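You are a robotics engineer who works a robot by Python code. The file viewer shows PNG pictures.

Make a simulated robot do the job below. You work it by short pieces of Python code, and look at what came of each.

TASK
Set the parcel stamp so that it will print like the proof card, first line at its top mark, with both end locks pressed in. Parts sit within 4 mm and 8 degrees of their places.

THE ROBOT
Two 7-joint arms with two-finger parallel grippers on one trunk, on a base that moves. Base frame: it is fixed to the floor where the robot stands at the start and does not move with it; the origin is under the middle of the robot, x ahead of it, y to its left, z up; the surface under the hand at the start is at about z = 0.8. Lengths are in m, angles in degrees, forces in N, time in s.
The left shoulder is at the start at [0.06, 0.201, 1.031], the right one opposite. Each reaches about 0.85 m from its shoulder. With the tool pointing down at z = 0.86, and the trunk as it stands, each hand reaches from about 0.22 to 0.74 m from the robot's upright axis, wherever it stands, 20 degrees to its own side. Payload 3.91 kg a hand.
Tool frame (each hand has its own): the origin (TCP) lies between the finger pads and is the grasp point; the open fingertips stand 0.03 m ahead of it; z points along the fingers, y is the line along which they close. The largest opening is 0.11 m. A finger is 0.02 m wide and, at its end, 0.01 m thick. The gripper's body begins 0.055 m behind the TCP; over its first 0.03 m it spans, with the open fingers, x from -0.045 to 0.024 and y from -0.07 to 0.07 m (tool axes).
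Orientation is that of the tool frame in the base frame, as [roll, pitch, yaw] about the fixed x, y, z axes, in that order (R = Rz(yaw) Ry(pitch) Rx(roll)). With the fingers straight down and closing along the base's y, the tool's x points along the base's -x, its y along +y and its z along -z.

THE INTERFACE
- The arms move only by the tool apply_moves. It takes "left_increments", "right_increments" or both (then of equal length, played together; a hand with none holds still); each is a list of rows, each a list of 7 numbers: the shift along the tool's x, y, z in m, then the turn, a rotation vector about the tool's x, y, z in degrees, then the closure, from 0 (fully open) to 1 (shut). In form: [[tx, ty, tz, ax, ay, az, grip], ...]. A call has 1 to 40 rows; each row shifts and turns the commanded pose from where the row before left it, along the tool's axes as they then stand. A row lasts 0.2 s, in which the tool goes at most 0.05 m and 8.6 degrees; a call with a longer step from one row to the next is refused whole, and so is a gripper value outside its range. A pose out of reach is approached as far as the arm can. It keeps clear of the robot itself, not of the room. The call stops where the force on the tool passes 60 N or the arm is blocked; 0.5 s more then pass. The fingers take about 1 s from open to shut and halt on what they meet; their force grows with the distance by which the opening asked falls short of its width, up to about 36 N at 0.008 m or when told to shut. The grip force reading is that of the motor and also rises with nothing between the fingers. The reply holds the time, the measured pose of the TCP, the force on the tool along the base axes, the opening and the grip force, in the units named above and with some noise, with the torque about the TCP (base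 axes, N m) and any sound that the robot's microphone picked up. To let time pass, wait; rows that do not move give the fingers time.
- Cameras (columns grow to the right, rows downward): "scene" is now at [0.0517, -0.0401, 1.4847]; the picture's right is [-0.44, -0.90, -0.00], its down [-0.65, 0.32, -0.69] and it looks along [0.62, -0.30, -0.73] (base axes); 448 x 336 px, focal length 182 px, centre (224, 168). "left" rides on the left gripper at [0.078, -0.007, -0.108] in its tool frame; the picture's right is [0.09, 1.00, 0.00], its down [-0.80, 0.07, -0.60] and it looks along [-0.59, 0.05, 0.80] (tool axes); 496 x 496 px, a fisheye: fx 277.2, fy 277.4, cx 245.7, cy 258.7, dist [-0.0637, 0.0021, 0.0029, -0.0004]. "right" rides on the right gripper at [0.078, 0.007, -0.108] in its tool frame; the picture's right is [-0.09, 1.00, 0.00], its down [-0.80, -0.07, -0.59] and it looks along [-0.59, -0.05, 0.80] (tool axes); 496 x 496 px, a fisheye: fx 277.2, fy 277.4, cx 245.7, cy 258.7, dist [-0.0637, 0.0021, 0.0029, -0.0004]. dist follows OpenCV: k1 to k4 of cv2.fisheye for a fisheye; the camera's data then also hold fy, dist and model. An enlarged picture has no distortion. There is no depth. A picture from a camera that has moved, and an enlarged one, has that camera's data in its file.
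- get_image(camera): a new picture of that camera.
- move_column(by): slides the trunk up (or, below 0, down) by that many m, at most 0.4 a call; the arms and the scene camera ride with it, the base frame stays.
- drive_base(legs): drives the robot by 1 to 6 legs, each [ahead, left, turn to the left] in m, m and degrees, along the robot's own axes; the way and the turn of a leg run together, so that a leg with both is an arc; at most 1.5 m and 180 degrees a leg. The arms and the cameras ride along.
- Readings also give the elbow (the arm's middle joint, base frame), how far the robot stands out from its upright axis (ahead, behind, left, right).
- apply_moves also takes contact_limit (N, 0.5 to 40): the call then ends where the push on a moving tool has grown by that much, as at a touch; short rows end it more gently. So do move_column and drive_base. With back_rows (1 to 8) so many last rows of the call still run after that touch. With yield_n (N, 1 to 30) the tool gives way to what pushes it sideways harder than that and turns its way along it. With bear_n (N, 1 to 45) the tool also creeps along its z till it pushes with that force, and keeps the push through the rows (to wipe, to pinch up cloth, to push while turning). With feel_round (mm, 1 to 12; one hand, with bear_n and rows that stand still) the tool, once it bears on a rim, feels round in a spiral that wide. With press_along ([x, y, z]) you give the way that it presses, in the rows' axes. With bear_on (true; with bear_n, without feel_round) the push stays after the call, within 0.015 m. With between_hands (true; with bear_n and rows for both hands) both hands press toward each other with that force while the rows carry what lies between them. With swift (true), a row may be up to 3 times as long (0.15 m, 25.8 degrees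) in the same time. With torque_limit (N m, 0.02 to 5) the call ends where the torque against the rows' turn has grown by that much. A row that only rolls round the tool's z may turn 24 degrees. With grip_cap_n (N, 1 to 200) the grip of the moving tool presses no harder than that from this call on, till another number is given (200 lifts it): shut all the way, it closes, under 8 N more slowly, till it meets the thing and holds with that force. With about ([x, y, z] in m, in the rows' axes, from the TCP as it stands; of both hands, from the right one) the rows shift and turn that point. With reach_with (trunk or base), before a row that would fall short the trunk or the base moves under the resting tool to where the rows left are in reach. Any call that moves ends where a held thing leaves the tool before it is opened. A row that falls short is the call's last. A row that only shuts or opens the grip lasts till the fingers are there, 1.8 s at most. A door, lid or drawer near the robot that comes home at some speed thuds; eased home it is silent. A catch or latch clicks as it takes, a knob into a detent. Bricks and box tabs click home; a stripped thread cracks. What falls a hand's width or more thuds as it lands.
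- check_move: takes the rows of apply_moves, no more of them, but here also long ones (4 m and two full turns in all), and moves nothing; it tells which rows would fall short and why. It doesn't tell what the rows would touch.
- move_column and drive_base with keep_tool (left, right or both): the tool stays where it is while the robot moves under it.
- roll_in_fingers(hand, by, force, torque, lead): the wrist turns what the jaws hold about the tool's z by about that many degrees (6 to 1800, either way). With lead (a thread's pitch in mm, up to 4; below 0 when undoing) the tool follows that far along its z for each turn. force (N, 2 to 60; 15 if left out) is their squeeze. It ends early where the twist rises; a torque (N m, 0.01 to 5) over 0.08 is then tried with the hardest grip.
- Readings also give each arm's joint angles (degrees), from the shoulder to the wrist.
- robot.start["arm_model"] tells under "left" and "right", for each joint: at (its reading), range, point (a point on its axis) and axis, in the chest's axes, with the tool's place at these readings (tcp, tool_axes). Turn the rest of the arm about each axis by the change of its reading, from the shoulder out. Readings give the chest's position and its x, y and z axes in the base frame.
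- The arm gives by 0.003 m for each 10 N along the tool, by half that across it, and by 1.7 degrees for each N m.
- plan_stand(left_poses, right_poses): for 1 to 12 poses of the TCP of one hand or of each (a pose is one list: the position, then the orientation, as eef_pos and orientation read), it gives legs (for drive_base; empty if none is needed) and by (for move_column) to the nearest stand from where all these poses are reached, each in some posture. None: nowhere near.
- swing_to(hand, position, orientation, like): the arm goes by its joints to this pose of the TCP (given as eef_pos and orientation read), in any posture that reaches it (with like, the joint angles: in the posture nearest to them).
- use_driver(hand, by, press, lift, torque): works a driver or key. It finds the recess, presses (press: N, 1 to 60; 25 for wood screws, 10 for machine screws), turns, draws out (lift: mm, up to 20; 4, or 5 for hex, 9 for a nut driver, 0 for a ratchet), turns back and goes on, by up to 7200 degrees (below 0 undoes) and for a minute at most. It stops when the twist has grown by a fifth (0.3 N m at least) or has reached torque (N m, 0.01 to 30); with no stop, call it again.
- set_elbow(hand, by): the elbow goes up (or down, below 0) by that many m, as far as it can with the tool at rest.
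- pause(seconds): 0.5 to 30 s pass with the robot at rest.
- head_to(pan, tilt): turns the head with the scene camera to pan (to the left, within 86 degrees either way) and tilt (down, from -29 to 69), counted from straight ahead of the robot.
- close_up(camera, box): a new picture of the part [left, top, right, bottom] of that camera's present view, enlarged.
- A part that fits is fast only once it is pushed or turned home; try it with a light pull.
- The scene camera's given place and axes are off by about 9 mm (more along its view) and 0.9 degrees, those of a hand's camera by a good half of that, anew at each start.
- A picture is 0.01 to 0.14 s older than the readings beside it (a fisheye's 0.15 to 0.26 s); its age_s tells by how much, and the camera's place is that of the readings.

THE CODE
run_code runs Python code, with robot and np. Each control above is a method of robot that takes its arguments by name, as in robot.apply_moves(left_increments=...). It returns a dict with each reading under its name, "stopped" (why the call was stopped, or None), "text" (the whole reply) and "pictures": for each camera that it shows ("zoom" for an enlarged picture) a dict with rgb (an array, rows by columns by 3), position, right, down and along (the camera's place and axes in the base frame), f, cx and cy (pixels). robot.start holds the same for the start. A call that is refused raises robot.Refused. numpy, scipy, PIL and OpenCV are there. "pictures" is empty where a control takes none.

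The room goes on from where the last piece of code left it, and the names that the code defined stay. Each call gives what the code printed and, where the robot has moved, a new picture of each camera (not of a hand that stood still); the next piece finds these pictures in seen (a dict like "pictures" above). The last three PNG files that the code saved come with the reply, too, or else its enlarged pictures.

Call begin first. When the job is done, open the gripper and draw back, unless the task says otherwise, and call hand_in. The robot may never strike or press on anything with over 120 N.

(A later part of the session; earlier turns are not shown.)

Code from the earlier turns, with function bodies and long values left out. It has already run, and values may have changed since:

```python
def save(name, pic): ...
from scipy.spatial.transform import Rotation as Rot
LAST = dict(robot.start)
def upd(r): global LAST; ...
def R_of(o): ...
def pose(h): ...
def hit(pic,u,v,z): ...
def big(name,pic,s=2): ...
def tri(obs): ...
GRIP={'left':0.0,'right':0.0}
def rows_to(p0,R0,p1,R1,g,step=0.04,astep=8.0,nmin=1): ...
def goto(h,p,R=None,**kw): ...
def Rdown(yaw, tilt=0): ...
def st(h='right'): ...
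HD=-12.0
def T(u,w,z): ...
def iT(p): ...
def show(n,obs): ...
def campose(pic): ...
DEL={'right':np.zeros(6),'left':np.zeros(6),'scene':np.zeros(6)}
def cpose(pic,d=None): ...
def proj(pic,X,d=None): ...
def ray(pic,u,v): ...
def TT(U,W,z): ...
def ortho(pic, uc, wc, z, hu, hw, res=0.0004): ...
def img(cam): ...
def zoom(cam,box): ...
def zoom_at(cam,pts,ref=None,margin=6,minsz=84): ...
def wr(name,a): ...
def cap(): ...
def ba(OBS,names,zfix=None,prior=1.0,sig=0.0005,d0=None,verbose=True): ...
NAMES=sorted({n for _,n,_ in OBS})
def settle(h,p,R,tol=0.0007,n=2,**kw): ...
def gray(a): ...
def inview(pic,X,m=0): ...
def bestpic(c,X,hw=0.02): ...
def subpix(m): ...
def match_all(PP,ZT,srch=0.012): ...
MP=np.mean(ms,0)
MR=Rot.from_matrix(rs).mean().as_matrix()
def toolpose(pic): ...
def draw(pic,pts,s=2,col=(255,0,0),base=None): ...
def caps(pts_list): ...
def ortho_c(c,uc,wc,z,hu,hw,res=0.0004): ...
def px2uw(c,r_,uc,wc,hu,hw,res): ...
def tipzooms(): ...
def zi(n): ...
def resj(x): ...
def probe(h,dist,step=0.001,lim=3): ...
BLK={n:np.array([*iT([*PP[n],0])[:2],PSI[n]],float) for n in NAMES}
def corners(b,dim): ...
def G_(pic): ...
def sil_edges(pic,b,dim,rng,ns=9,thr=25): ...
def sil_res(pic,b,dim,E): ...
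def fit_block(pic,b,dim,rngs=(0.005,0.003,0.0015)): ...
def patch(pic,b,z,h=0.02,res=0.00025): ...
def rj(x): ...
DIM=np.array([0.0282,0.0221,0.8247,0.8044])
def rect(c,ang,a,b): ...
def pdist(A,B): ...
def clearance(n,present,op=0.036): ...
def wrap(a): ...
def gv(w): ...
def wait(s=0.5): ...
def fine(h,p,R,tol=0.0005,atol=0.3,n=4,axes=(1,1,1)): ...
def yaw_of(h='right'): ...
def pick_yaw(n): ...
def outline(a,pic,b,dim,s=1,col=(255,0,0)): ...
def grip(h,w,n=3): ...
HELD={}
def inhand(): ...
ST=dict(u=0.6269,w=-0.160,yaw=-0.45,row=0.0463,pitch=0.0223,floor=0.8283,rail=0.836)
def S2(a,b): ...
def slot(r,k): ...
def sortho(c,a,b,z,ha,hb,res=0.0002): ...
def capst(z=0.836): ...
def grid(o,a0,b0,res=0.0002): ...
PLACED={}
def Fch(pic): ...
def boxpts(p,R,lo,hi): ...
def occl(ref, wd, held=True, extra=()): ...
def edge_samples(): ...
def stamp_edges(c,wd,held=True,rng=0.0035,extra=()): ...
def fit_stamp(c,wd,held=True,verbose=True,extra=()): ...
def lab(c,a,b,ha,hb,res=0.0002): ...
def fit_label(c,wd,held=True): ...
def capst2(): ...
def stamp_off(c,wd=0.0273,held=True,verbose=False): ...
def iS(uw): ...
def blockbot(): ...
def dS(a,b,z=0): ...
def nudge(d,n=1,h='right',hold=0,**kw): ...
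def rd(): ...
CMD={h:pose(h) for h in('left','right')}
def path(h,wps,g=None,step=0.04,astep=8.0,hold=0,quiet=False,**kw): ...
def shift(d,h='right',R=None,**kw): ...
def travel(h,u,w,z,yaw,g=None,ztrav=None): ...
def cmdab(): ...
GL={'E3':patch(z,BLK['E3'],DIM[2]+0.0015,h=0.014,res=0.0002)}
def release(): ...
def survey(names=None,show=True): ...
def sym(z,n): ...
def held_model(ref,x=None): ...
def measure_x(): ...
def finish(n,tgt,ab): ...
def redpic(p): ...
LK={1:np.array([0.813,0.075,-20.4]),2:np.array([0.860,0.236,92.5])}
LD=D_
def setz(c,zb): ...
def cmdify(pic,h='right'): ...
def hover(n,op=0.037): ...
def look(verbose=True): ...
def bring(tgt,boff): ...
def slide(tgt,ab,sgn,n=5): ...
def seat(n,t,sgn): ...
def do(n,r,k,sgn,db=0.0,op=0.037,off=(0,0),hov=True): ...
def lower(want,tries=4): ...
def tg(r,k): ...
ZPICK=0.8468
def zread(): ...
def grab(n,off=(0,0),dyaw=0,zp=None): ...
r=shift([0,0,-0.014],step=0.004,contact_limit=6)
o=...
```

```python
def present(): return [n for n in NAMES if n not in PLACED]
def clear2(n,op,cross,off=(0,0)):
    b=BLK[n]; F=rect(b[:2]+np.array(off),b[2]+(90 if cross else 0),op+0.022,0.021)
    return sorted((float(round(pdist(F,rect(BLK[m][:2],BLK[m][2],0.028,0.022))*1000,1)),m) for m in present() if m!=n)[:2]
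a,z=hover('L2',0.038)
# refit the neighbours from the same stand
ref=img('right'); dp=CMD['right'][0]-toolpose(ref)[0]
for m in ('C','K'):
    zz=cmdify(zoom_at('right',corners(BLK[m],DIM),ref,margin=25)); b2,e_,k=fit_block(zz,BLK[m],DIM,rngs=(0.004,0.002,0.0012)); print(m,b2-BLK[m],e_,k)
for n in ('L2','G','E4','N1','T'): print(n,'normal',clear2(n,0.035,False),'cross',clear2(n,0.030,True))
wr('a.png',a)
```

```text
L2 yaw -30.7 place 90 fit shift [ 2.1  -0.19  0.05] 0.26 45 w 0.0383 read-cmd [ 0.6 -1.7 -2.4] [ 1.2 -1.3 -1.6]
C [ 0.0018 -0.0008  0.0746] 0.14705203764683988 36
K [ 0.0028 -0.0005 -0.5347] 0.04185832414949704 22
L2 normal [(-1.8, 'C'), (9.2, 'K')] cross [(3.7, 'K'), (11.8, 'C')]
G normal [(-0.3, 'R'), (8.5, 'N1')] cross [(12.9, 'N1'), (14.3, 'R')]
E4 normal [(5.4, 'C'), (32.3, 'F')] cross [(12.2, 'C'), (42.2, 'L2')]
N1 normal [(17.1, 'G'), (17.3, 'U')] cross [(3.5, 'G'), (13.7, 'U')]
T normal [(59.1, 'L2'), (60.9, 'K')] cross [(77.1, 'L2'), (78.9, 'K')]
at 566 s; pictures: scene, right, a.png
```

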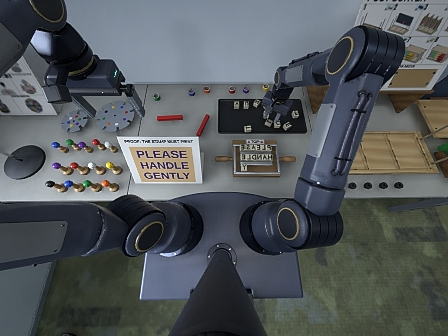

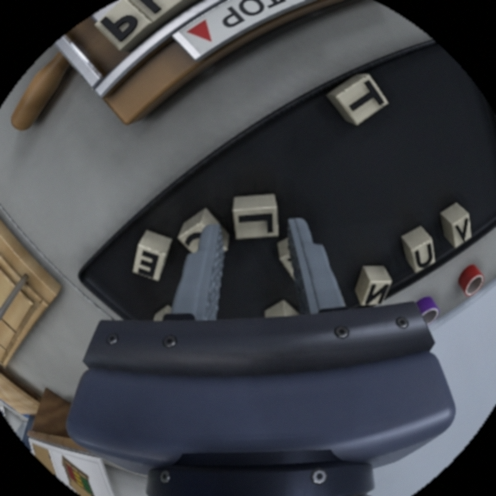

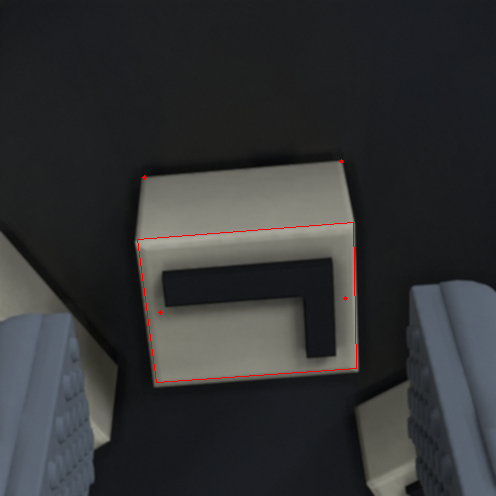

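```python
def hover(n,op=0.037,dyaw=0):
    yaw,py=pick_yaw(n); b=BLK[n]
    travel('right',b[0],b[1],0.875,yaw+dyaw,g=gv(op)); wait(0.8)
    z=zoom_at('right',corners(b,DIM),margin=25); dp=toolpose(z)[0]-CMD['right'][0]; dq=pose('right')[0]-CMD['right'][0]; z=cmdify(z)
    z['position']=z['position']+[0,0,0.4*(dp[2]+dq[2])]
    b2,e_,k=fit_block(z,b,DIM,rngs=(0.004,0.002,0.0012))
    print(n,'yaw',round(yaw+dyaw,1),'place',py,'fit shift',((b2-b)*[1000,1000,1]).round(2),round(e_,2),k,'w',LAST['right_gripper_width'],'read-cmd',(dp*1000).round(1),(dq*1000).round(1))
    a=outline(np.asarray(z['rgb']).astype(np.uint8).copy(),z,b2,DIM)
    if k>=20 and np.linalg.norm((b2-b)[:2])<0.005 and abs(b2[2]-b[2])<5: BLK[n]=b2
    else: print('fit not used')
    GL[n]=patch(z,BLK[n],DIM[2]+0.0015,h=0.014,res=0.0002)
    return a,z
def relocate(n,dyaw,u,w,psi):
    a,z=hover(n,0.030,dyaw); wr('b.png',a)
    y0=pick_yaw(n)[0]+dyaw; ps0=BLK[n][2]
    if not grab(n,dyaw=dyaw) or not 0.020<LAST['right_gripper_width']<0.023: print('no grip'); return False
    zp=CMD['right'][0][2]
    shift([0,0,0.033],step=0.008)
    travel('right',u,w,zp+0.012,y0+wrap(psi-ps0),ztrav=zp+0.04)
    r=shift([0,0,-0.0135],step=0.0012,contact_limit=4,quiet=True); wait(); print('  put down',LAST['right_eef_pos'],LAST['right_mean force'])
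    grip('right',0.032,4); wait(0.5); shift([0,0,0.03],step=0.006)
    BLK[n]=np.array([u,w,psi],float); return True
if relocate('L2',90,0.835,-0.175,-95):
    o=do('L2',2,4,+1,db=-0.0007,op=0.038)
    if o is not None: wr('a.png',o)
```

```text
L2 yaw 59.3 place 90 fit shift [-1.04  0.3   0.42] 0.11 54 w 0.0303 read-cmd [ 0.9 -0.4 -1.2] [ 0.7 -1.1 -1. ]
  gripped w 0.0213 gf 13.7 F [-0.39, -0.11, 0.95] ez -0.0013 z 0.8461 0.8456
  put down [0.7819, -0.3444, 0.8465] [-0.65, -0.22, 1.84]
L2 yaw -5.0 place 90 fit shift [-0.73 -1.6  -0.08] 0.11 54 w 0.0379 read-cmd [ 2.1  0.7 -1.3] [ 1.4  0.8 -0.7]
  gripped w 0.0272 gf 13.7 F [-0.15, -0.89, 2.35] ez -0.0009 z 0.8478 0.8464
  in hand x -1.54 dz 42.53 res near/far [(12, -0.16), (12, -0.19)]
  a,b [-46.69  31.85] cmd [-46.6   29.25] z 0.8543 cmd 0.8550 edges [1.2  2.17] (n=69, yaw 0.01) label [0.42 1.5 ] (4) F [-0.24, 0.06, -0.25]
  a,b [-46.94  28.48] cmd [-46.53  27.17] z 0.8400 cmd 0.8405 edges [1.27 2.01] (n=69, yaw 0.01) label [0.8  1.53] (4) F [-0.29, -0.03, -0.27]
  a,b [-46.38  28.69] cmd [-46.53  27.17] z 0.8279 cmd 0.8283 edges [1.19 1.34] (n=73, yaw 0.01) label [1.11 1.31] (3) F [0.31, 0.3, 0.96]
  a,b [-46.98  31.64] cmd [-46.53  30.42] z 0.8273 cmd 0.8283 edges [0.35 1.6 ] (n=71, yaw 0.01) label [0.26 1.75] (3) F [-0.02, -0.05, 0.12]
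  a,b [-46.88  32.04] cmd [-46.53  31.41] z 0.8279 cmd 0.8283 edges [0.45 1.77] (n=71, yaw 0.02) label [-0.14  1.68] (2) F [0.07, -0.13, -0.21]
  a,b [-46.67  33.4 ] cmd [-46.53  32.05] z 0.8294 cmd 0.8283 edges [1.28 1.07] (n=69, yaw 0.18) label [0.12 0.76] (3) F [0.41, 0.05, -0.03]
  a,b [-46.83  32.97] cmd [-46.53  31.46] z 0.8294 cmd 0.8283 edges [0.84 1.62] (n=75, yaw 0.02) label [-0.05  1.21] (4) F [0.79, 0.25, -0.26]
survey edges [ 1.13 -0.21] (n=79, yaw 0.00) label [ 0.77 -0.93] (4)
    E3 [46.25 56.98] 0.95;    S [46.47 34.11] 0.96;    A1 [46.56 11.62] 0.96;    E1 [ 45.66 -10.93] 0.91;    L3 [ 46.09 -33.07] 0.95;    P [ 46.18 -55.02] 0.92;    D [-0.58 10.99] 0.87;    N2 [  0.08 -10.58] 0.91;    A2 [ -0.05 -32.71] 0.95;    H [  0.69 -55.24] 0.88;    Y [-46.18  54.91] 0.93;    L2 [-46.8   32.21] 0.9;
at 620 s; pictures: scene, right, b.png, a.png
```

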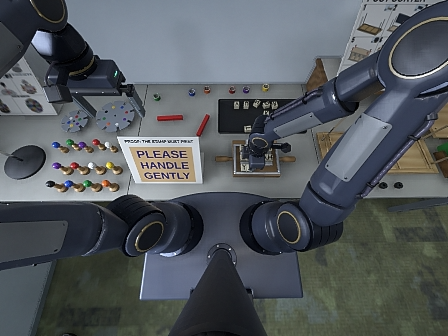

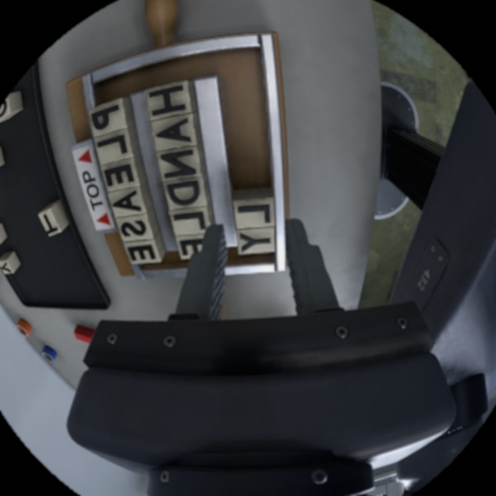

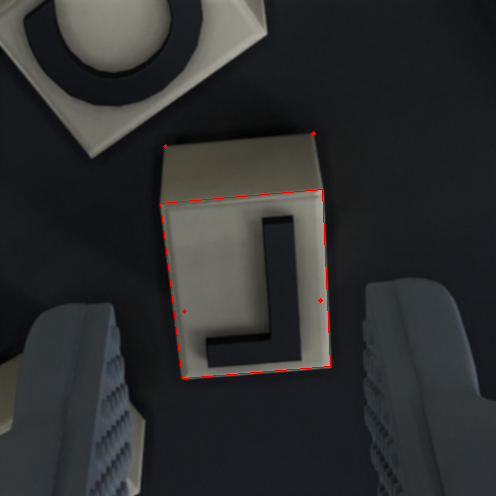

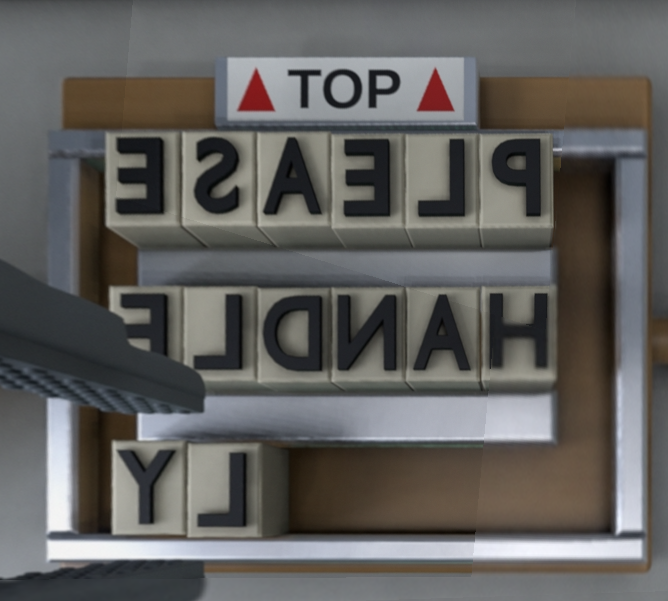

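```python
o=do('T',2,3,+1,db=-0.0006,op=0.038); st()
if o is not None:
    wr('a.png',o); o=do('N1',2,2,+1,db=-0.0004,op=0.038); st()
    if o is not None: wr('a.png',o)
```

```text
T yaw 6.3 place -90 fit shift [ 0.74 -1.8   0.14] 0.04 51 w 0.0385 read-cmd [-0.4  0.4 -0.5] [ 0.6  1.5 -0.3]
  gripped w 0.0271 gf 13.6 F [0.15, 0.3, 0.75] ez -0.0004 z 0.8472 0.8472
  in hand x -1.13 dz 42.60 res near/far [(11, -0.15), (12, -0.15)]
  a,b [-47.09   7.32] cmd [-46.6    7.05] z 0.8559 cmd 0.8550 edges [-0.31 -0.5 ] (n=55, yaw -0.00) label [-0.36 -0.3 ] (4) F [0.2, 0.08, -0.13]
  a,b [-45.96   7.34] cmd [-46.21   6.83] z 0.8394 cmd 0.8405 edges [-1.32  0.12] (n=45, yaw -0.00) label [-1.62  0.5 ] (4) F [0.18, -0.15, -0.38]
  a,b [-47.24   7.25] cmd [-46.72   6.6 ] z 0.8392 cmd 0.8405 edges [-1.85  0.22] (n=53, yaw -0.03) label [-1.66  0.16] (4) F [0.01, 0.12, 0.01]
  a,b [-47.2    7.22] cmd [-46.21   6.44] z 0.8392 cmd 0.8405 edges [-1.8   0.24] (n=48, yaw -0.12) label [-1.56  0.22] (4) F [-0.55, 0.13, -0.24]
  a,b [-46.15   6.2 ] cmd [-45.73   6.3 ] z 0.8353 cmd 0.8352 edges [-0.13  0.48] (n=47, yaw -0.00) label [-0.34  0.83] (4) F [-0.69, 0.85, 0.93]
   caught at 0.8353 err [-0.45  0.85]
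  a,b [-46.54   7.92] cmd [-46.13   7.06] z 0.8282 cmd 0.8280 edges [ 0.46 -0.75] (n=37, yaw 0.00) label [ 0.47 -0.52] (4) F [0.58, 0.02, 1.64]
  a,b [-46.39   9.71] cmd [-46.13   9.16] z 0.8286 cmd 0.8280 edges [ 0.8  -0.64] (n=40, yaw -0.00) label [ 0.74 -0.33] (4) F [-0.1, -0.09, 1.7]
  a,b [-46.41   9.75] cmd [-46.13   9.92] z 0.8286 cmd 0.8280 edges [ 0.76 -0.59] (n=35, yaw 0.00) label [ 0.73 -0.25] (4) F [0.08, -0.43, 2.06]
  a,b [-46.48  10.12] cmd [-46.13  10.64] z 0.8286 cmd 0.8280 edges [ 0.73 -0.62] (n=38, yaw 0.00) label [ 0.7  -0.27] (4) F [-0.29, -0.24, 1.55]
  a,b [-46.62  10.77] cmd [-46.13  11.03] z 0.8279 cmd 0.8280 edges [1.21 0.02] (n=39, yaw -0.01) label [1.13 0.11] (3) F [0.07, -0.49, 1.88]
survey edges [-0.18  0.16] (n=69, yaw 0.00) label [-0.03  0.29] (4)
    E3 [46.22 57.48] 0.94;    S [46.42 34.48] 0.96;    A1 [46.42 11.86] 0.98;    E1 [ 45.55 -10.65] 0.93;    L3 [ 45.89 -32.8 ] 0.98;    P [ 45.89 -54.72] 0.95;    E2 [ 0.29 56.35] 0.93;    L1 [ 0.12 33.88] 0.96;    Y [-46.31  55.65] 0.97;    L2 [-47.18  33.4 ] 0.94;    T [-46.46  11.17] 0.98;
right 659.0 [0.5389, -0.2649, 0.9093] [-179.9, 0.1, 77.6] F [0.9, 0.3, -0.9] w 0.0341 gf 0.2 J [-46.4, 35.2, -35.1, 135.3, 0.1, 20.3, 105.8] el [0.4294, -0.2717, 1.4063] chest [0.2766, -0.0693, 1.1]
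N1 yaw 54.8 place 90 fit shift [-0.48 -1.18 -1.45] 0.13 54 w 0.0382 read-cmd [ 1.9  0.5 -0.8] [ 0.9 -0.5 -0.1]
  gripped w 0.027 gf 14.0 F [-0.16, -0.11, 0.03] ez -0.0005 z 0.8458 0.8467
  in hand x -0.81 dz 42.13 res near/far [(12, -0.18), (12, -0.27)]
  a,b [-46.32 -13.55] cmd [-46.6  -15.05] z 0.8558 cmd 0.8550 edges [1.31 1.45] (n=69, yaw 0.02) label [1.   0.98] (4) F [0.23, 0.04, -0.08]
  a,b [-46.44 -15.93] cmd [-46.83 -16.25] z 0.8413 cmd 0.8405 edges [-0.53  1.67] (n=67, yaw 0.31) label [-0.83  1.33] (3) F [-0.38, -0.3, -0.13]
  a,b [-46.31 -16.19] cmd [-46.83 -16.25] z 0.8290 cmd 0.8291 edges [0.17 0.41] (n=69, yaw 0.34) label [0.15 0.19] (1) F [-0.46, -0.19, -0.27]
  a,b [-46.71 -12.86] cmd [-46.83 -12.54] z 0.8281 cmd 0.8291 edges [-0.44  1.73] (n=71, yaw 0.02) label [-0.53  1.4 ] (2) F [0.27, -0.01, -0.25]
  a,b [-46.54 -11.67] cmd [-46.83 -11.49] z 0.8280 cmd 0.8291 edges [1.05 1.08] (n=68, yaw 0.26) label [0.87 0.8 ] (2) F [-0.27, -0.03, 0.09]
survey edges [0.63 1.69] (n=80, yaw 0.01) label [-0.2   0.97] (4)
    S [46.38 34.  ] 0.95;    A1 [46.53 11.73] 0.96;    E1 [ 45.55 -10.86] 0.92;    L3 [ 45.96 -32.95] 0.95;    P [ 46.05 -54.92] 0.92;    A2 [  0.05 -32.68] 0.97;    H [  0.56 -55.26] 0.91;    Y [-45.88  54.94] 0.91;    L2 [-46.48  32.69] 0.9;    T [-45.89  10.63] 0.95;    N1 [-46.49 -12.25] 0.94;
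right 691.7 [0.5324, -0.2892, 0.9105] [179.7, 0.4, -102.6] F [0.0, 0.3, 1.0] w 0.0342 gf 0.1 J [-3.9, 27.6, 6.8, 136.5, -50.5, 29.7, -32.2] el [0.424, -0.4011, 1.3865] chest [0.2751, -0.0683, 1.1008]
at 692 s; pictures: scene, right, a.png
```

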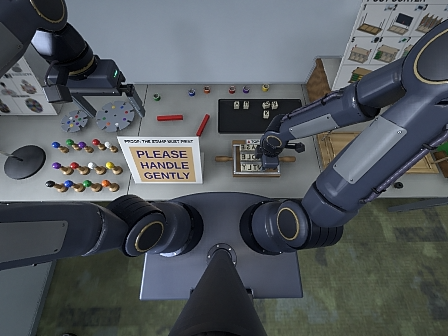

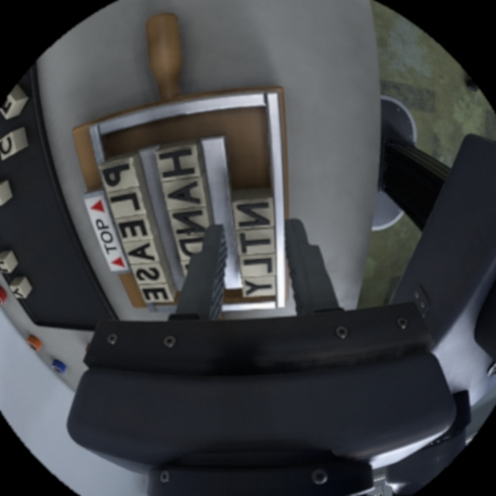

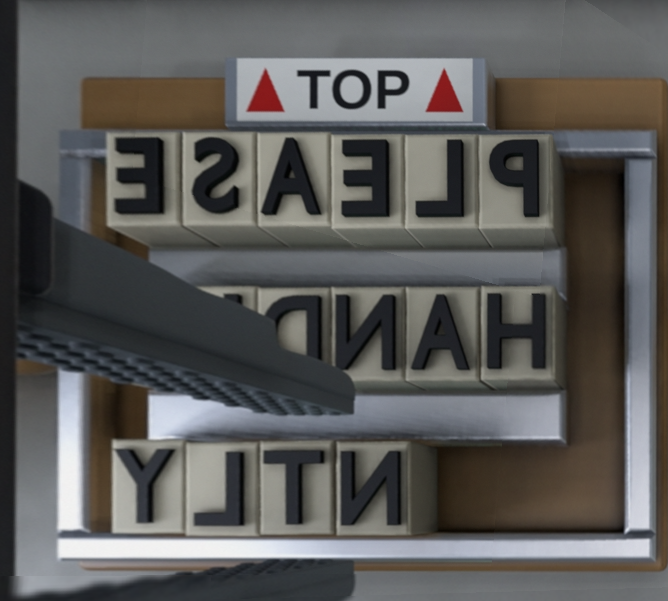

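```python
o=do('E4',2,1,+1,db=-0.0006,op=0.038); st()
if o is not None:
    wr('a.png',o)
    if relocate('G',-90,0.86,-0.16,-95):
        o=do('G',2,0,+1,db=-0.0002,op=0.038); st()
        if o is not None: wr('a.png',o)
```

```text
E4 yaw 31.0 place -90 fit shift [-1.07  0.39 -0.43] 0.1 54 w 0.0384 read-cmd [ 2.3 -0.3 -1.8] [ 2.4 -0.8 -3. ]
  gripped w 0.027 gf 13.1 F [-0.09, -0.15, 0.33] ez -0.0017 z 0.8464 0.8461
  in hand x -0.60 dz 42.13 res near/far [(12, -0.13), (12, -0.15)]
  a,b [-45.77 -37.45] cmd [-46.6  -37.55] z 0.8553 cmd 0.8550 edges [-1.35  0.86] (n=46, yaw -0.84) label [-0.88  0.16] (4) F [0.02, 0.19, -0.4]
  a,b [-47.44 -36.95] cmd [-47.27 -37.63] z 0.8396 cmd 0.8405 edges [-0.34  0.45] (n=51, yaw -0.01) label [-0.73  0.35] (4) F [0.1, 0.04, -0.02]
  a,b [-46.63 -37.93] cmd [-46.6  -38.11] z 0.8409 cmd 0.8405 edges [0.11 1.19] (n=49, yaw -0.01) label [0.17 0.39] (4) F [-0.19, -0.06, 0.03]
  a,b [-46.54 -37.49] cmd [-46.6  -38.11] z 0.8356 cmd 0.8353 edges [0.29 0.88] (n=46, yaw -0.01) label [0.35 0.56] (4) F [-0.2, -0.17, -0.29]
   caught at 0.8356 err [-0.06 -0.06]
  a,b [-46.89 -37.65] cmd [-46.65 -38.16] z 0.8291 cmd 0.8289 edges [-0.91  0.66] (n=50, yaw -0.25) label [-1.11  0.35] (4) F [-0.02, -0.52, 0.67]
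  a,b [-46.46 -34.76] cmd [-46.65 -35.28] z 0.8283 cmd 0.8289 edges [-0.98 -0.67] (n=49, yaw -0.90) label [-0.15 -1.18] (4) F [-0.04, 0.28, 0.03]
  a,b [-46.47 -34.77] cmd [-46.65 -34.64] z 0.8283 cmd 0.8289 edges [-0.99 -0.67] (n=50, yaw -0.92) label [-0.12 -1.19] (4) F [0.04, -0.43, -0.53]
  a,b [-46.68 -33.72] cmd [-46.65 -34.  ] z 0.8285 cmd 0.8289 edges [ 1.48 -0.44] (n=45, yaw -0.01) label [ 0.62 -0.86] (4) F [-0.33, 0.11, -0.06]
survey edges [0.38 0.46] (n=56, yaw -0.01) label [-0.42  0.17] (4)
    E3 [45.9  56.87] 0.93;    S [46.23 34.06] 0.95;    A1 [46.08 11.53] 0.97;    E1 [ 45.45 -10.66] 0.93;    L3 [ 45.83 -32.78] 0.97;    P [ 45.85 -54.74] 0.94;    E2 [ 0.22 55.44] 0.92;    L1 [ 0.2  33.11] 0.94;    D [-0.8 10.8] 0.86;    N2 [ -0.1  -10.72] 0.93;    Y [-46.37  54.92] 0.92;    L2 [-46.84  32.76] 0.92;    T [-46.23  10.77] 0.96;    N1 [-46.9  -11.23] 0.93;    E4 [-46.39 -33.26] 0.94;
right 727.5 [0.5295, -0.3081, 0.9097] [-179.9, 0.1, 77.5] F [-0.6, 0.3, 0.5] w 0.0344 gf 0.0 J [-39.7, 31.7, -38.8, 137.0, -2.0, 19.3, 97.3] el [0.4248, -0.2991, 1.4103] chest [0.2751, -0.0681, 1.1009]
G yaw -71.1 place 90 fit shift [ 0.38 -2.   -0.61] 0.09 54 w 0.0301 read-cmd [-0.4  1.3 -2.6] [ 1.4  1.8 -2.3]
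  gripped w 0.021 gf 14.0 F [0.81, 0.32, 1.46] ez -0.0017 z 0.8456 0.8462
  put down [0.808, -0.3338, 0.8467] [-0.02, -0.69, 2.09]
G yaw -5.0 place 90 fit shift [-0.6  -0.26 -0.64] 0.03 54 w 0.0384 read-cmd [ 1.   1.  -0.8] [ 0.7  0.3 -1.9]
  gripped w 0.0272 gf 13.5 F [0.0, -0.19, 0.23] ez -0.0014 z 0.8462 0.8468
  in hand x -0.77 dz 42.24 res near/far [(12, -0.19), (12, -0.38)]
  a,b [-46.35 -59.26] cmd [-46.6  -59.45] z 0.8545 cmd 0.8550 edges [1.2  2.48] (n=57, yaw -0.01) label [0.93 1.96] (2) F [-0.06, 0.05, -0.42]
  a,b [-46.67 -59.43] cmd [-46.8 -59.6] z 0.8395 cmd 0.8405 edges [0.13 1.25] (n=57, yaw 0.01) label [-0.08  0.93] (1) F [0.46, 0.07, -0.13]
  a,b [-46.26 -60.18] cmd [-46.8 -59.6] z 0.8361 cmd 0.8357 edges [1.33 2.23] (n=53, yaw 0.01) label [1.26 2.05] (1) F [0.28, 0.07, -0.06]
   caught at 0.8361 err [-0.34  0.73]
  a,b [-47.77 -59.15] cmd [-47.11 -58.95] z 0.8275 cmd 0.8281 edges [0.32 2.46] (n=50, yaw -0.00) label [0.14 2.51] (1) F [-0.32, -0.42, 0.96]
  a,b [-47.25 -56.73] cmd [-46.52 -56.39] z 0.8271 cmd 0.8281 edges [1.44 2.08] (n=55, yaw 0.00) label None (0) F [-0.13, 0.26, 0.17]
  a,b [-46.78 -56.88] cmd [-46.2  -55.69] z 0.8273 cmd 0.8281 edges [1.64 2.69] (n=56, yaw 0.01) label [1.96 2.8 ] (1) F [-1.06, -0.22, 0.77]
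  a,b [-46.66 -55.21] cmd [-46.2  -54.85] z 0.8276 cmd 0.8281 edges [0.66 2.31] (n=57, yaw 0.01) label [0.61 2.16] (1) F [-0.29, -0.09, -0.3]
  a,b [-46.78 -56.16] cmd [-46.2  -55.52] z 0.8275 cmd 0.8281 edges [1.69 1.4 ] (n=52, yaw -0.00) label None (0) F [-1.59, 0.87, 0.35]
survey edges [1.42 2.5 ] (n=60, yaw 0.01) label [1.2  2.33] (3)
    E1 [ 45.61 -10.84] 0.91;    L3 [ 46.06 -32.91] 0.95;    P [ 46.28 -55.02] 0.9;    N1 [-47.   -11.09] 0.93;    E4 [-46.45 -33.49] 0.89;    G [-46.31 -56.45] 0.92;
right 782.9 [0.5252, -0.3332, 0.9096] [180.0, -0.1, -102.7] F [1.1, 0.4, 0.1] w 0.0342 gf 0.1 J [0.9, 24.0, 1.7, 136.9, -49.1, 28.1, -43.1] el [0.4046, -0.4139, 1.3906] chest [0.2753, -0.0705, 1.0994]
at 783 s; pictures: scene, right, b.png, a.png
```

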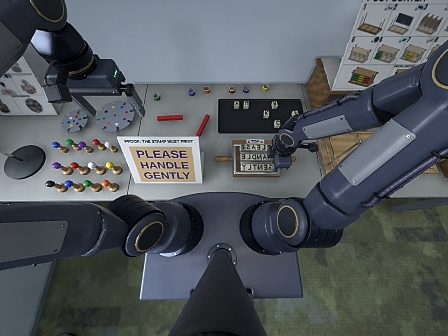

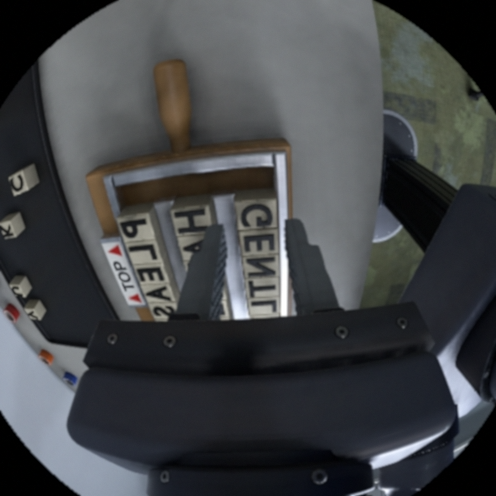

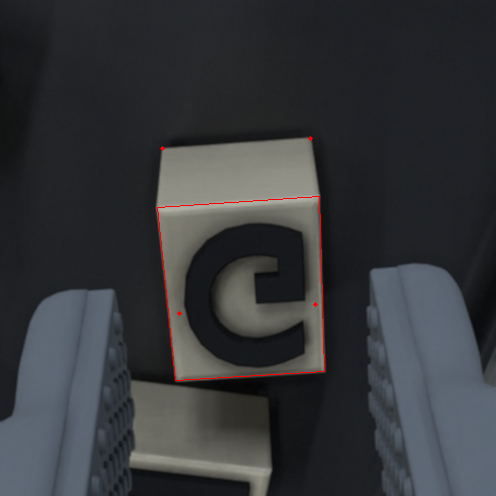

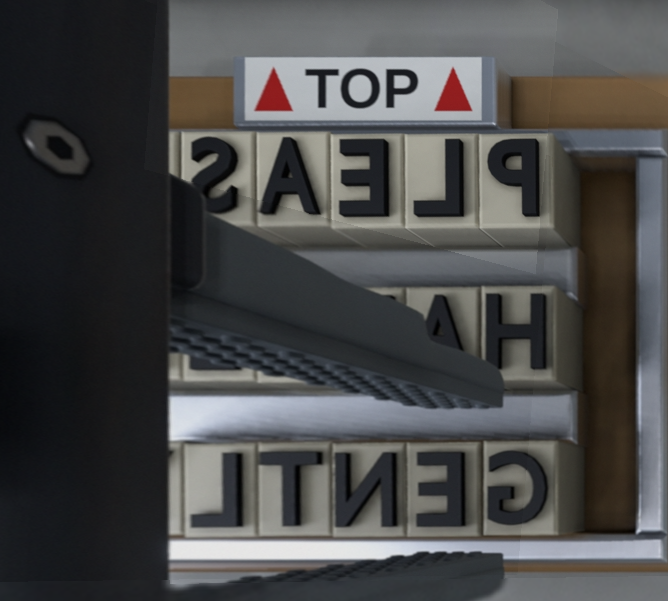

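```python
def endview(sg,b=None):
    R=Rdown(HD+ST['yaw'],20); cam=T(*S2(-0.015,sg*0.0675 if b is None else b),1.035); p=cam-R@(MP+MR@DEL['right'][:3])
    q=CMD['right'][0]
    path('right',[(np.r_[q[:2],max(q[2],0.92)],None),(np.r_[p[:2],0.92],R),(p,R)],g=0,hold=1)
    c=caps([[T(*S2(ac+a,sg*0.072+b_),0.84) for a in(-.028,.028) for b_ in (-.028,.028)] for ac in(-0.046,0,0.046)])
    im=sortho(c,0,sg*0.072,0.836,0.075,0.03,0.00015)
    for b_ in(0.0675,0.0865):
        c_=int(round((sg*0.072+0.03-sg*b_)/0.00015)); im[::10,c_]=(255,0,0); im[1::10,c_]=(255,0,0)
    print(iS(iT(cpose(c['ref'])[0])),p)
    return im,c
iR,cR=endview(-1); iL,cL=endview(1); wr('a.png',np.hstack([iL,iR])); st()
```

```text
[-0.0139 -0.067 ] [ 0.5925 -0.3618  0.8997]
[-0.0138  0.0691] [ 0.622  -0.23    0.8997]
right 789.2 [0.6231, -0.2286, 0.8973] [179.9, -20.4, 167.4] F [0.3, 0.2, 0.4] w 0.1101 gf 0.0 J [-19.3, 48.0, -4.9, 103.8, -10.8, 53.9, 27.7] el [0.5209, -0.3299, 1.3402] chest [0.2758, -0.0701, 1.0994]
at 789 s; pictures: scene, right, a.png
```

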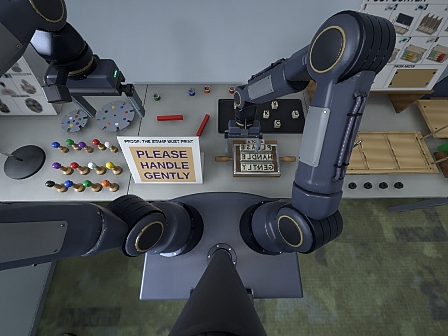

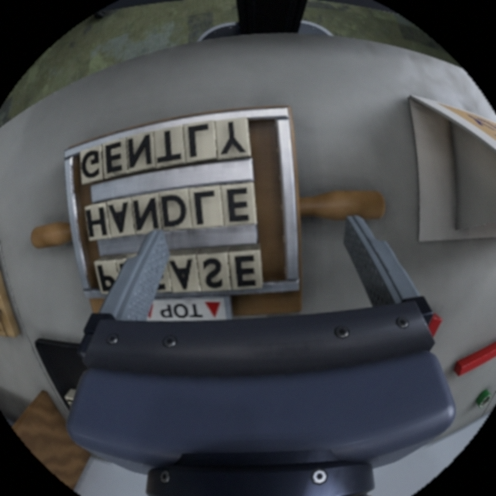

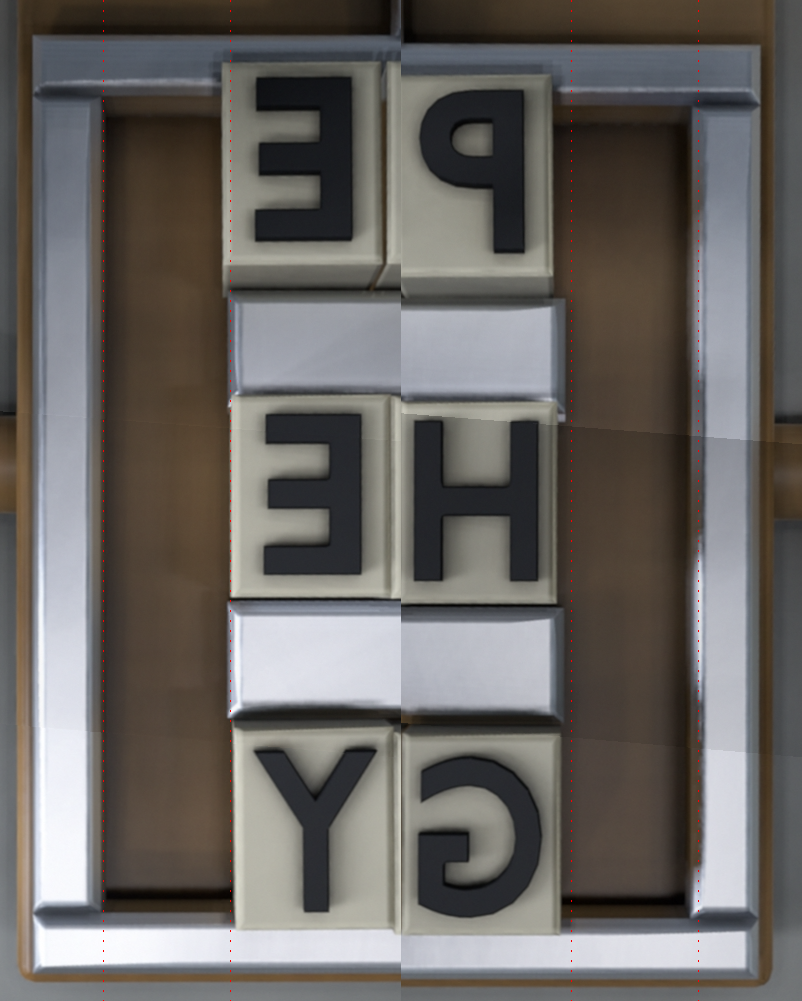

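```python
def pushend(a,sg,bface):
    # sg=+1: left end, pushed toward -b
    HELD.update(x=0.01,dz=0.03,py=90*sg); yaw=90*sg+ST['yaw']; R=Rdown(HD+yaw); want=np.array([a,sg*0.0735])
    q=iT(T(*S2(*want),0.858)-R@np.array([0.01,0,0.03]))
    travel('right',q[0],q[1],q[2],yaw,g=gv(0.0)); wait(0.5)
    ab,zb,c_,o=look(); shift(dS(*np.clip(0.8*(want-ab),-0.003,0.003)))
    r=shift([0,0,0.841-zb],step=0.003,contact_limit=5)
    if r['stopped']: return
    for i in range(6):
        ab,zb,c_,o=look(); e=(ab[1]-sg*bface)*sg
        if e<0.0003: break
        shift(dS(0,-sg*min(0.75*e,0.004)),step=0.001,contact_limit=6)
    shift(dS(0,sg*0.005),step=0.002); shift([0,0,0.04],step=0.01)
q=iT(CMD['right'][0]); goto('right',T(q[0],q[1],0.925),None)
pushend(ST['row'],+1,0.0667)
pushend(-ST['row'],-1,0.0668)
iR,cR=endview(-1); iL,cL=endview(1); wr('a.png',np.hstack([iL,iR])); st()
```

```text
a,b [47.24 74.51] cmd [46.3 73.5] z 0.8569 cmd 0.8580 edges [-0.99  2.51] (n=19, yaw -0.00) label [0.22 0.91] (4) F [0.17, -0.47, 0.36]
  a,b [46.77 74.63] cmd [45.55 72.7 ] z 0.8401 cmd 0.8421 edges [-0.5   1.26] (n=16, yaw -0.00) label [ 0.57 -0.25] (4) F [-0.09, 0.26, -0.16]
  a,b [46.24 69.84] cmd [45.55 68.7 ] z 0.8405 cmd 0.8421 edges [-1.88  2.1 ] (n=19, yaw 0.00) label [-0.3   0.47] (4) F [0.35, -0.26, 0.22]
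  a,b [46.67 67.06] cmd [45.55 66.34] z 0.8403 cmd 0.8421 edges [-0.43  1.41] (n=17, yaw 0.00) label [0.99 0.67] (4) F [0.07, 0.31, -0.05]
  a,b [46.63 67.08] cmd [45.55 66.07] z 0.8403 cmd 0.8421 edges [-0.49  1.26] (n=16, yaw 0.00) label [0.92 0.65] (4) F [0.07, -0.21, 0.19]
  a,b [46.63 67.07] cmd [45.55 65.79] z 0.8403 cmd 0.8421 edges [-0.51  1.29] (n=16, yaw 0.00) label [0.91 0.64] (4) F [0.42, -0.23, 0.07]
  a,b [46.63 67.04] cmd [45.55 65.51] z 0.8403 cmd 0.8421 edges [-0.49  1.41] (n=19, yaw 0.00) label [0.91 0.65] (4) F [-0.05, 0.12, -0.02]
  a,b [-45.67 -73.31] cmd [-46.3 -73.5] z 0.8560 cmd 0.8580 edges [-0.25 -0.77] (n=27, yaw 0.01) label [0.19 0.3 ] (3) F [0.1, -0.06, 0.02]
  a,b [-48.15 -74.09] cmd [-46.81 -73.65] z 0.8404 cmd 0.8430 edges [ 0.51 -0.85] (n=22, yaw 0.01) label [1.07 0.81] (2) F [0.09, 0.14, 0.45]
  a,b [-46.24 -70.04] cmd [-46.81 -69.65] z 0.8406 cmd 0.8430 edges [ 0.   -0.88] (n=21, yaw 0.01) label [0.78 0.56] (2) F [0.1, 0.16, 0.29]
  a,b [-46.55 -68.14] cmd [-46.81 -67.22] z 0.8407 cmd 0.8430 edges [0.   0.07] (n=13, yaw 0.00) label [0.75 0.59] (2) F [0.2, 0.01, 0.22]
  a,b [-47.04 -66.16] cmd [-46.81 -66.22] z 0.8409 cmd 0.8430 edges [ 0.   -0.22] (n=14, yaw 0.00) label [0.96 0.44] (3) F [0.25, 0.28, 0.16]
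[-0.0143 -0.0668] [ 0.5925 -0.3618  0.8997]
[-0.0125  0.0668] [ 0.622  -0.23    0.8997]
right 830.5 [0.6224, -0.2301, 0.8967] [179.6, -20.1, 167.6] F [1.1, 0.0, 1.2] w 0.1098 gf 0.1 J [-19.9, 48.1, -6.1, 104.1, -10.0, 53.3, 26.6] el [0.5237, -0.3281, 1.3415] chest [0.2758, -0.0701, 1.0999]
at 830 s; pictures: scene, a.png
```

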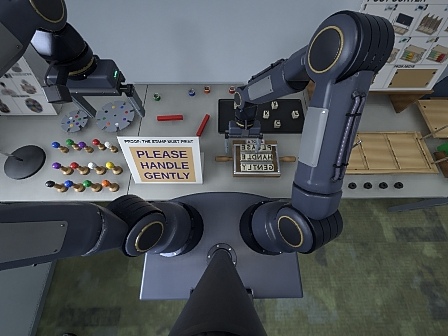

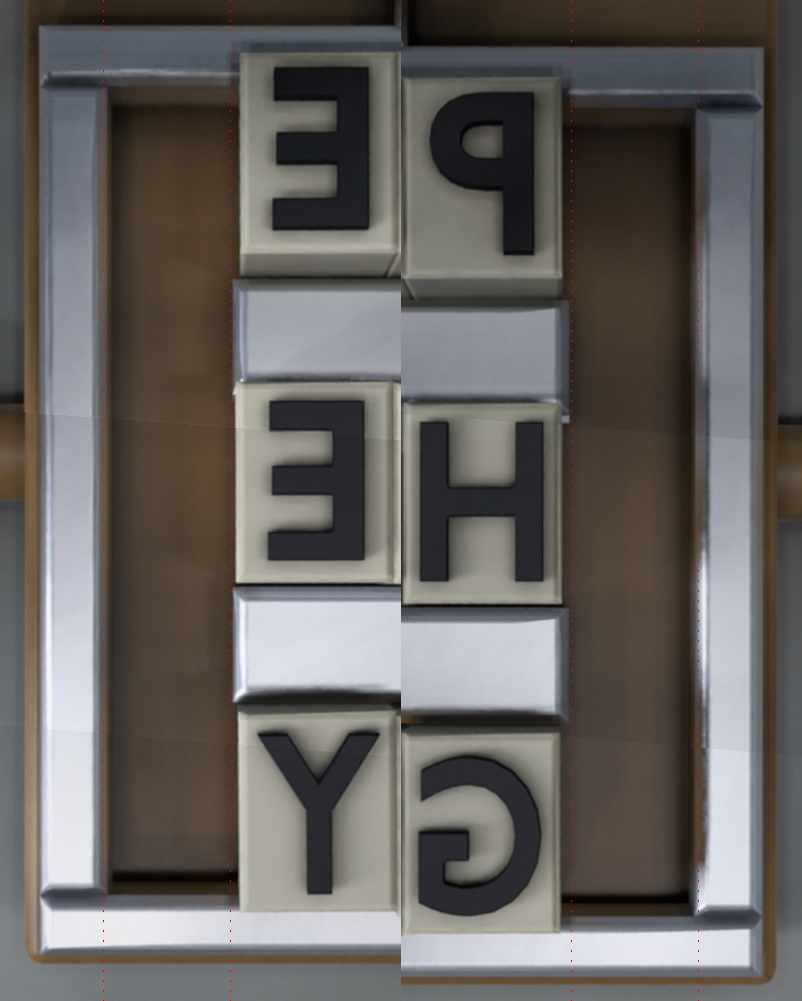

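```python
def fit_lock(n,ref=None,verbose=True):
    ref=ref or img('right'); z=zoom_at('right',corners(LK[n],LD),ref,margin=15); dp=toolpose(z)[0]-CMD['right'][0]; dq=pose('right')[0]-CMD['right'][0]; z=cmdify(z)
    z['position']=z['position']+[0,0,0.4*(dp[2]+dq[2])]
    b,e_,k=fit_block(redpic(z),LK[n],LD,rngs=(0.006,0.003,0.0015))
    print('lock',n,b,((b-LK[n])*[1000,1000,1]).round(2),round(e_,2),k,(dp*1000).round(1),(dq*1000).round(1))
    if k>15: LK[n]=b
    return outline(np.asarray(z['rgb']).astype(np.uint8).copy(),z,b,LD,col=(0,255,0))
q=iT(CMD['right'][0])
path('right',[(T(q[0],q[1],0.93),None),(T(0.82,-0.06,0.93),Rdown(HD-10)),(T(0.814,0.0744,0.93),Rdown(HD-20.7)),(T(0.814,0.0744,0.90),None,0.01)],g=gv(0.05),hold=1)
wait(0.8); wr('a.png',fit_lock(1)); st()
```

```text
lock 1 [  0.8123   0.0725 -20.7769] [-1.62 -1.88 -0.06] 0.3 25 [ 1.6  0.6 -3.6] [ 1.9  0.4 -1.8]
right 835.3 [0.8136, -0.0961, 0.8982] [-179.9, -0.1, 147.3] F [-0.6, -0.4, -0.4] w 0.0499 gf 0.0 J [-35.8, 70.0, -11.6, 63.7, -7.3, 57.3, 56.0] el [0.5696, -0.1988, 1.2733] chest [0.2755, -0.0679, 1.1002]
at 835 s; pictures: scene, right, a.png
```

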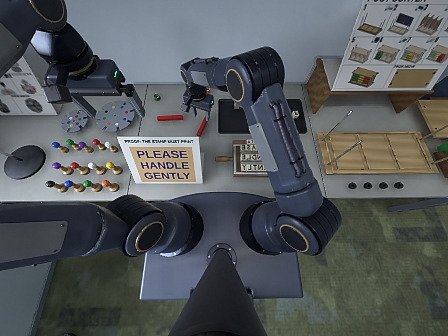

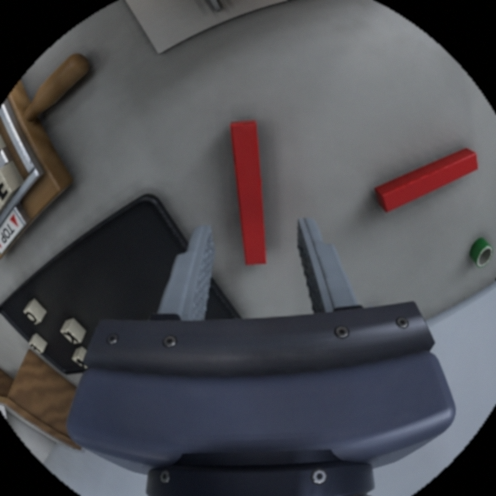

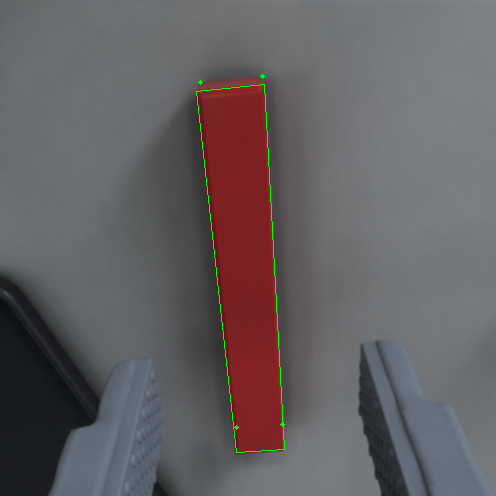

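```python
b=LK[1]; R=Rdown(HD+b[2]); grip('right',0.034)
goto('right',T(b[0],b[1],0.86),R,step=0.01,hold=1); wait(); ez=zread()-0.86; f0=np.array(wait(2)['right_mean force'])
r=goto('right',T(b[0],b[1],0.8375-0.8*ez),R,step=0.003,contact_limit=6)
if not r['stopped']:
    grip('right',0.0,4); wait(); st(); zp=CMD['right'][0][2]
    shift([0,0,0.025],step=0.006); wait(); f1=np.array(wait(2)['right_mean force']); print('weight',f0,f1); st()
    goto('right',T(0.795,0.08,zp+0.025),Rdown(HD-72),astep=5,hold=1)
    shift([0,0,-0.018],step=0.005,contact_limit=5); shift([0,0,-0.0085],step=0.0012,contact_limit=4,quiet=True); wait(); st(); print(LAST['right_mean force'])
    grip('right',0.034,4); wait(); shift([0,0,0.06],step=0.008); LK[1]=np.array([0.795,0.08,-72.]); wait(0.8)
    wr('a.png',fit_lock(1))
```

```text
right 845.3 [0.8111, -0.0979, 0.8364] [-179.9, -0.3, 147.2] F [0.4, 0.0, -0.3] w 0.0174 gf 12.9 J [-34.0, 76.1, -11.7, 63.6, -7.3, 51.2, 56.0] el [0.5871, -0.1964, 1.2367] chest [0.2755, -0.0679, 1.1002]
weight [-0.02 -0.04  0.03] [ 0.01 -0.11 -0.15]
right 849.2 [0.8098, -0.0976, 0.8623] [-179.9, -0.3, 147.2] F [-0.1, -0.6, -0.3] w 0.0174 gf 13.2 J [-34.9, 73.2, -11.7, 64.5, -7.2, 53.3, 56.0] el [0.5803, -0.1965, 1.2544] chest [0.2755, -0.0679, 1.1002]
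right 856.1 [0.7947, -0.0855, 0.8365] [-179.9, -0.1, 95.9] F [0.5, 0.0, -0.4] w 0.0174 gf 13.2 J [-41.6, 76.7, -22.3, 67.3, 7.1, 48.9, 100.9] el [0.5701, -0.1559, 1.2484] chest [0.2755, -0.0678, 1.1002]
[0.23, 0.03, -0.53]
lock 1 [  0.7952   0.0804 -71.804 ] [0.23 0.37 0.2 ] 0.35 22 [-0.4  0.2  0.3] [ 1.8  0.  -0.5]
at 861 s; pictures: scene, right, a.png
```

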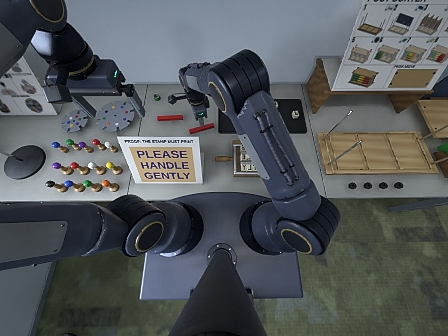

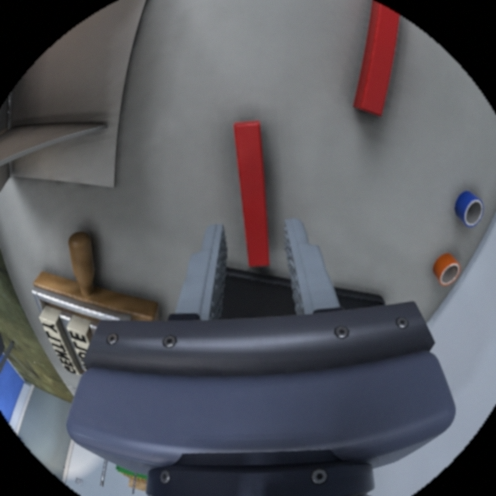

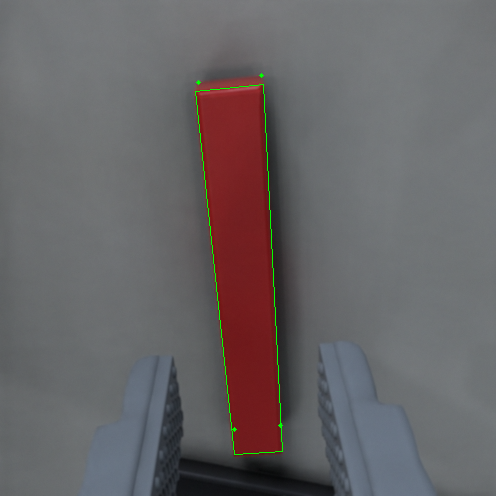

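```python
CORN=np.array([-0.01,0,0.03]); TILT=35; GA=0.0255
def lockpose(b,zc):
    R=Rdown(HD+b[2],TILT); a=np.radians(b[2]); c=T(b[0]+GA*np.cos(a),b[1]+GA*np.sin(a),zc); return c-R@CORN,R
def grab_lock(n):
    p,R=lockpose(LK[n],0.84); goto('right',p,R,step=0.015,astep=5,hold=1,g=gv(0.034)); wait(0.8); a=fit_lock(n)
    p,R=lockpose(LK[n],0.826); goto('right',p,R,step=0.006,hold=1); wait(0.6); e0=zread()-p[2]; a2=fit_lock(n)
    shift([0,0,-0.004],step=0.002); wait(0.6); e1=zread()-CMD['right'][0][2]
    p,R=lockpose(LK[n],0.8092-0.45*(e0+e1)); r=goto('right',p,R,step=0.002,contact_limit=5)
    if r['stopped']: return None
    wait(0.6); z1=zread()
    GRIP['right']=1.0; upd(robot.apply_moves(right_increments=[[0,0,0,0,0,0,1.0]]*4,grip_cap_n=30)); wait(0.8); z2=zread(); st()
    zc=(z1+z2)/2+(R@CORN)[2]; print('e',e0,e1,'corner z',zc)
    a3=fit_lock(n); pt=CMD['right'][0].copy(); pt[2]=(z1+z2)/2
    HELD.update(lock=n,c=R.T@(T(LK[n][0],LK[n][1],0.8)-pt),Rl=R.T@Rot.from_euler('z',HD+LK[n][2],degrees=True).as_matrix())
    return np.hstack([a2,a3])
shift([0,0,0.02])
p,R=lockpose(LK[1],0.87); goto('right',p,R,step=0.015,astep=5,hold=1); st()
im=grab_lock(1)
if im is not None: wr('a.png',im)
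```

```text
right 863.7 [0.7995, -0.1206, 0.9006] [-179.9, -35.3, 96.1] F [-0.2, 0.3, 0.2] w 0.0343 gf 0.0 J [-15.8, 63.9, -2.1, 73.4, 22.8, 51.8, 72.7] el [0.5827, -0.3165, 1.2668] chest [0.2755, -0.0683, 1.1002]
lock 1 [  0.7949   0.0802 -72.0615] [-0.3  -0.18 -0.26] 0.28 28 [0.1 1.6 0. ] [ 0.4  0.5 -0.2]
lock 1 [  0.7948   0.0818 -71.6672] [-0.17  1.57  0.39] 0.29 26 [-0.3 -0.4  0.9] [ 0.6 -0.6  0.1]
right 873.9 [0.7997, -0.1191, 0.8396] [-179.6, -35.1, 95.9] F [0.2, 0.8, 2.8] w 0.0168 gf 25.6 J [-13.4, 71.4, -1.7, 70.7, 23.2, 48.1, 69.3] el [0.6037, -0.3133, 1.2279] chest [0.2754, -0.0682, 1.1002]
e 0.0005121053607225479 0.0008128249829471024 corner z 0.8090304257054403
lock 1 [  0.7945   0.0819 -71.6593] [-0.27  0.12  0.01] 0.19 25 [-0.7 -0.2  0.1] [1.5 0.5 0.7]
at 874 s; pictures: scene, right, a.png
```

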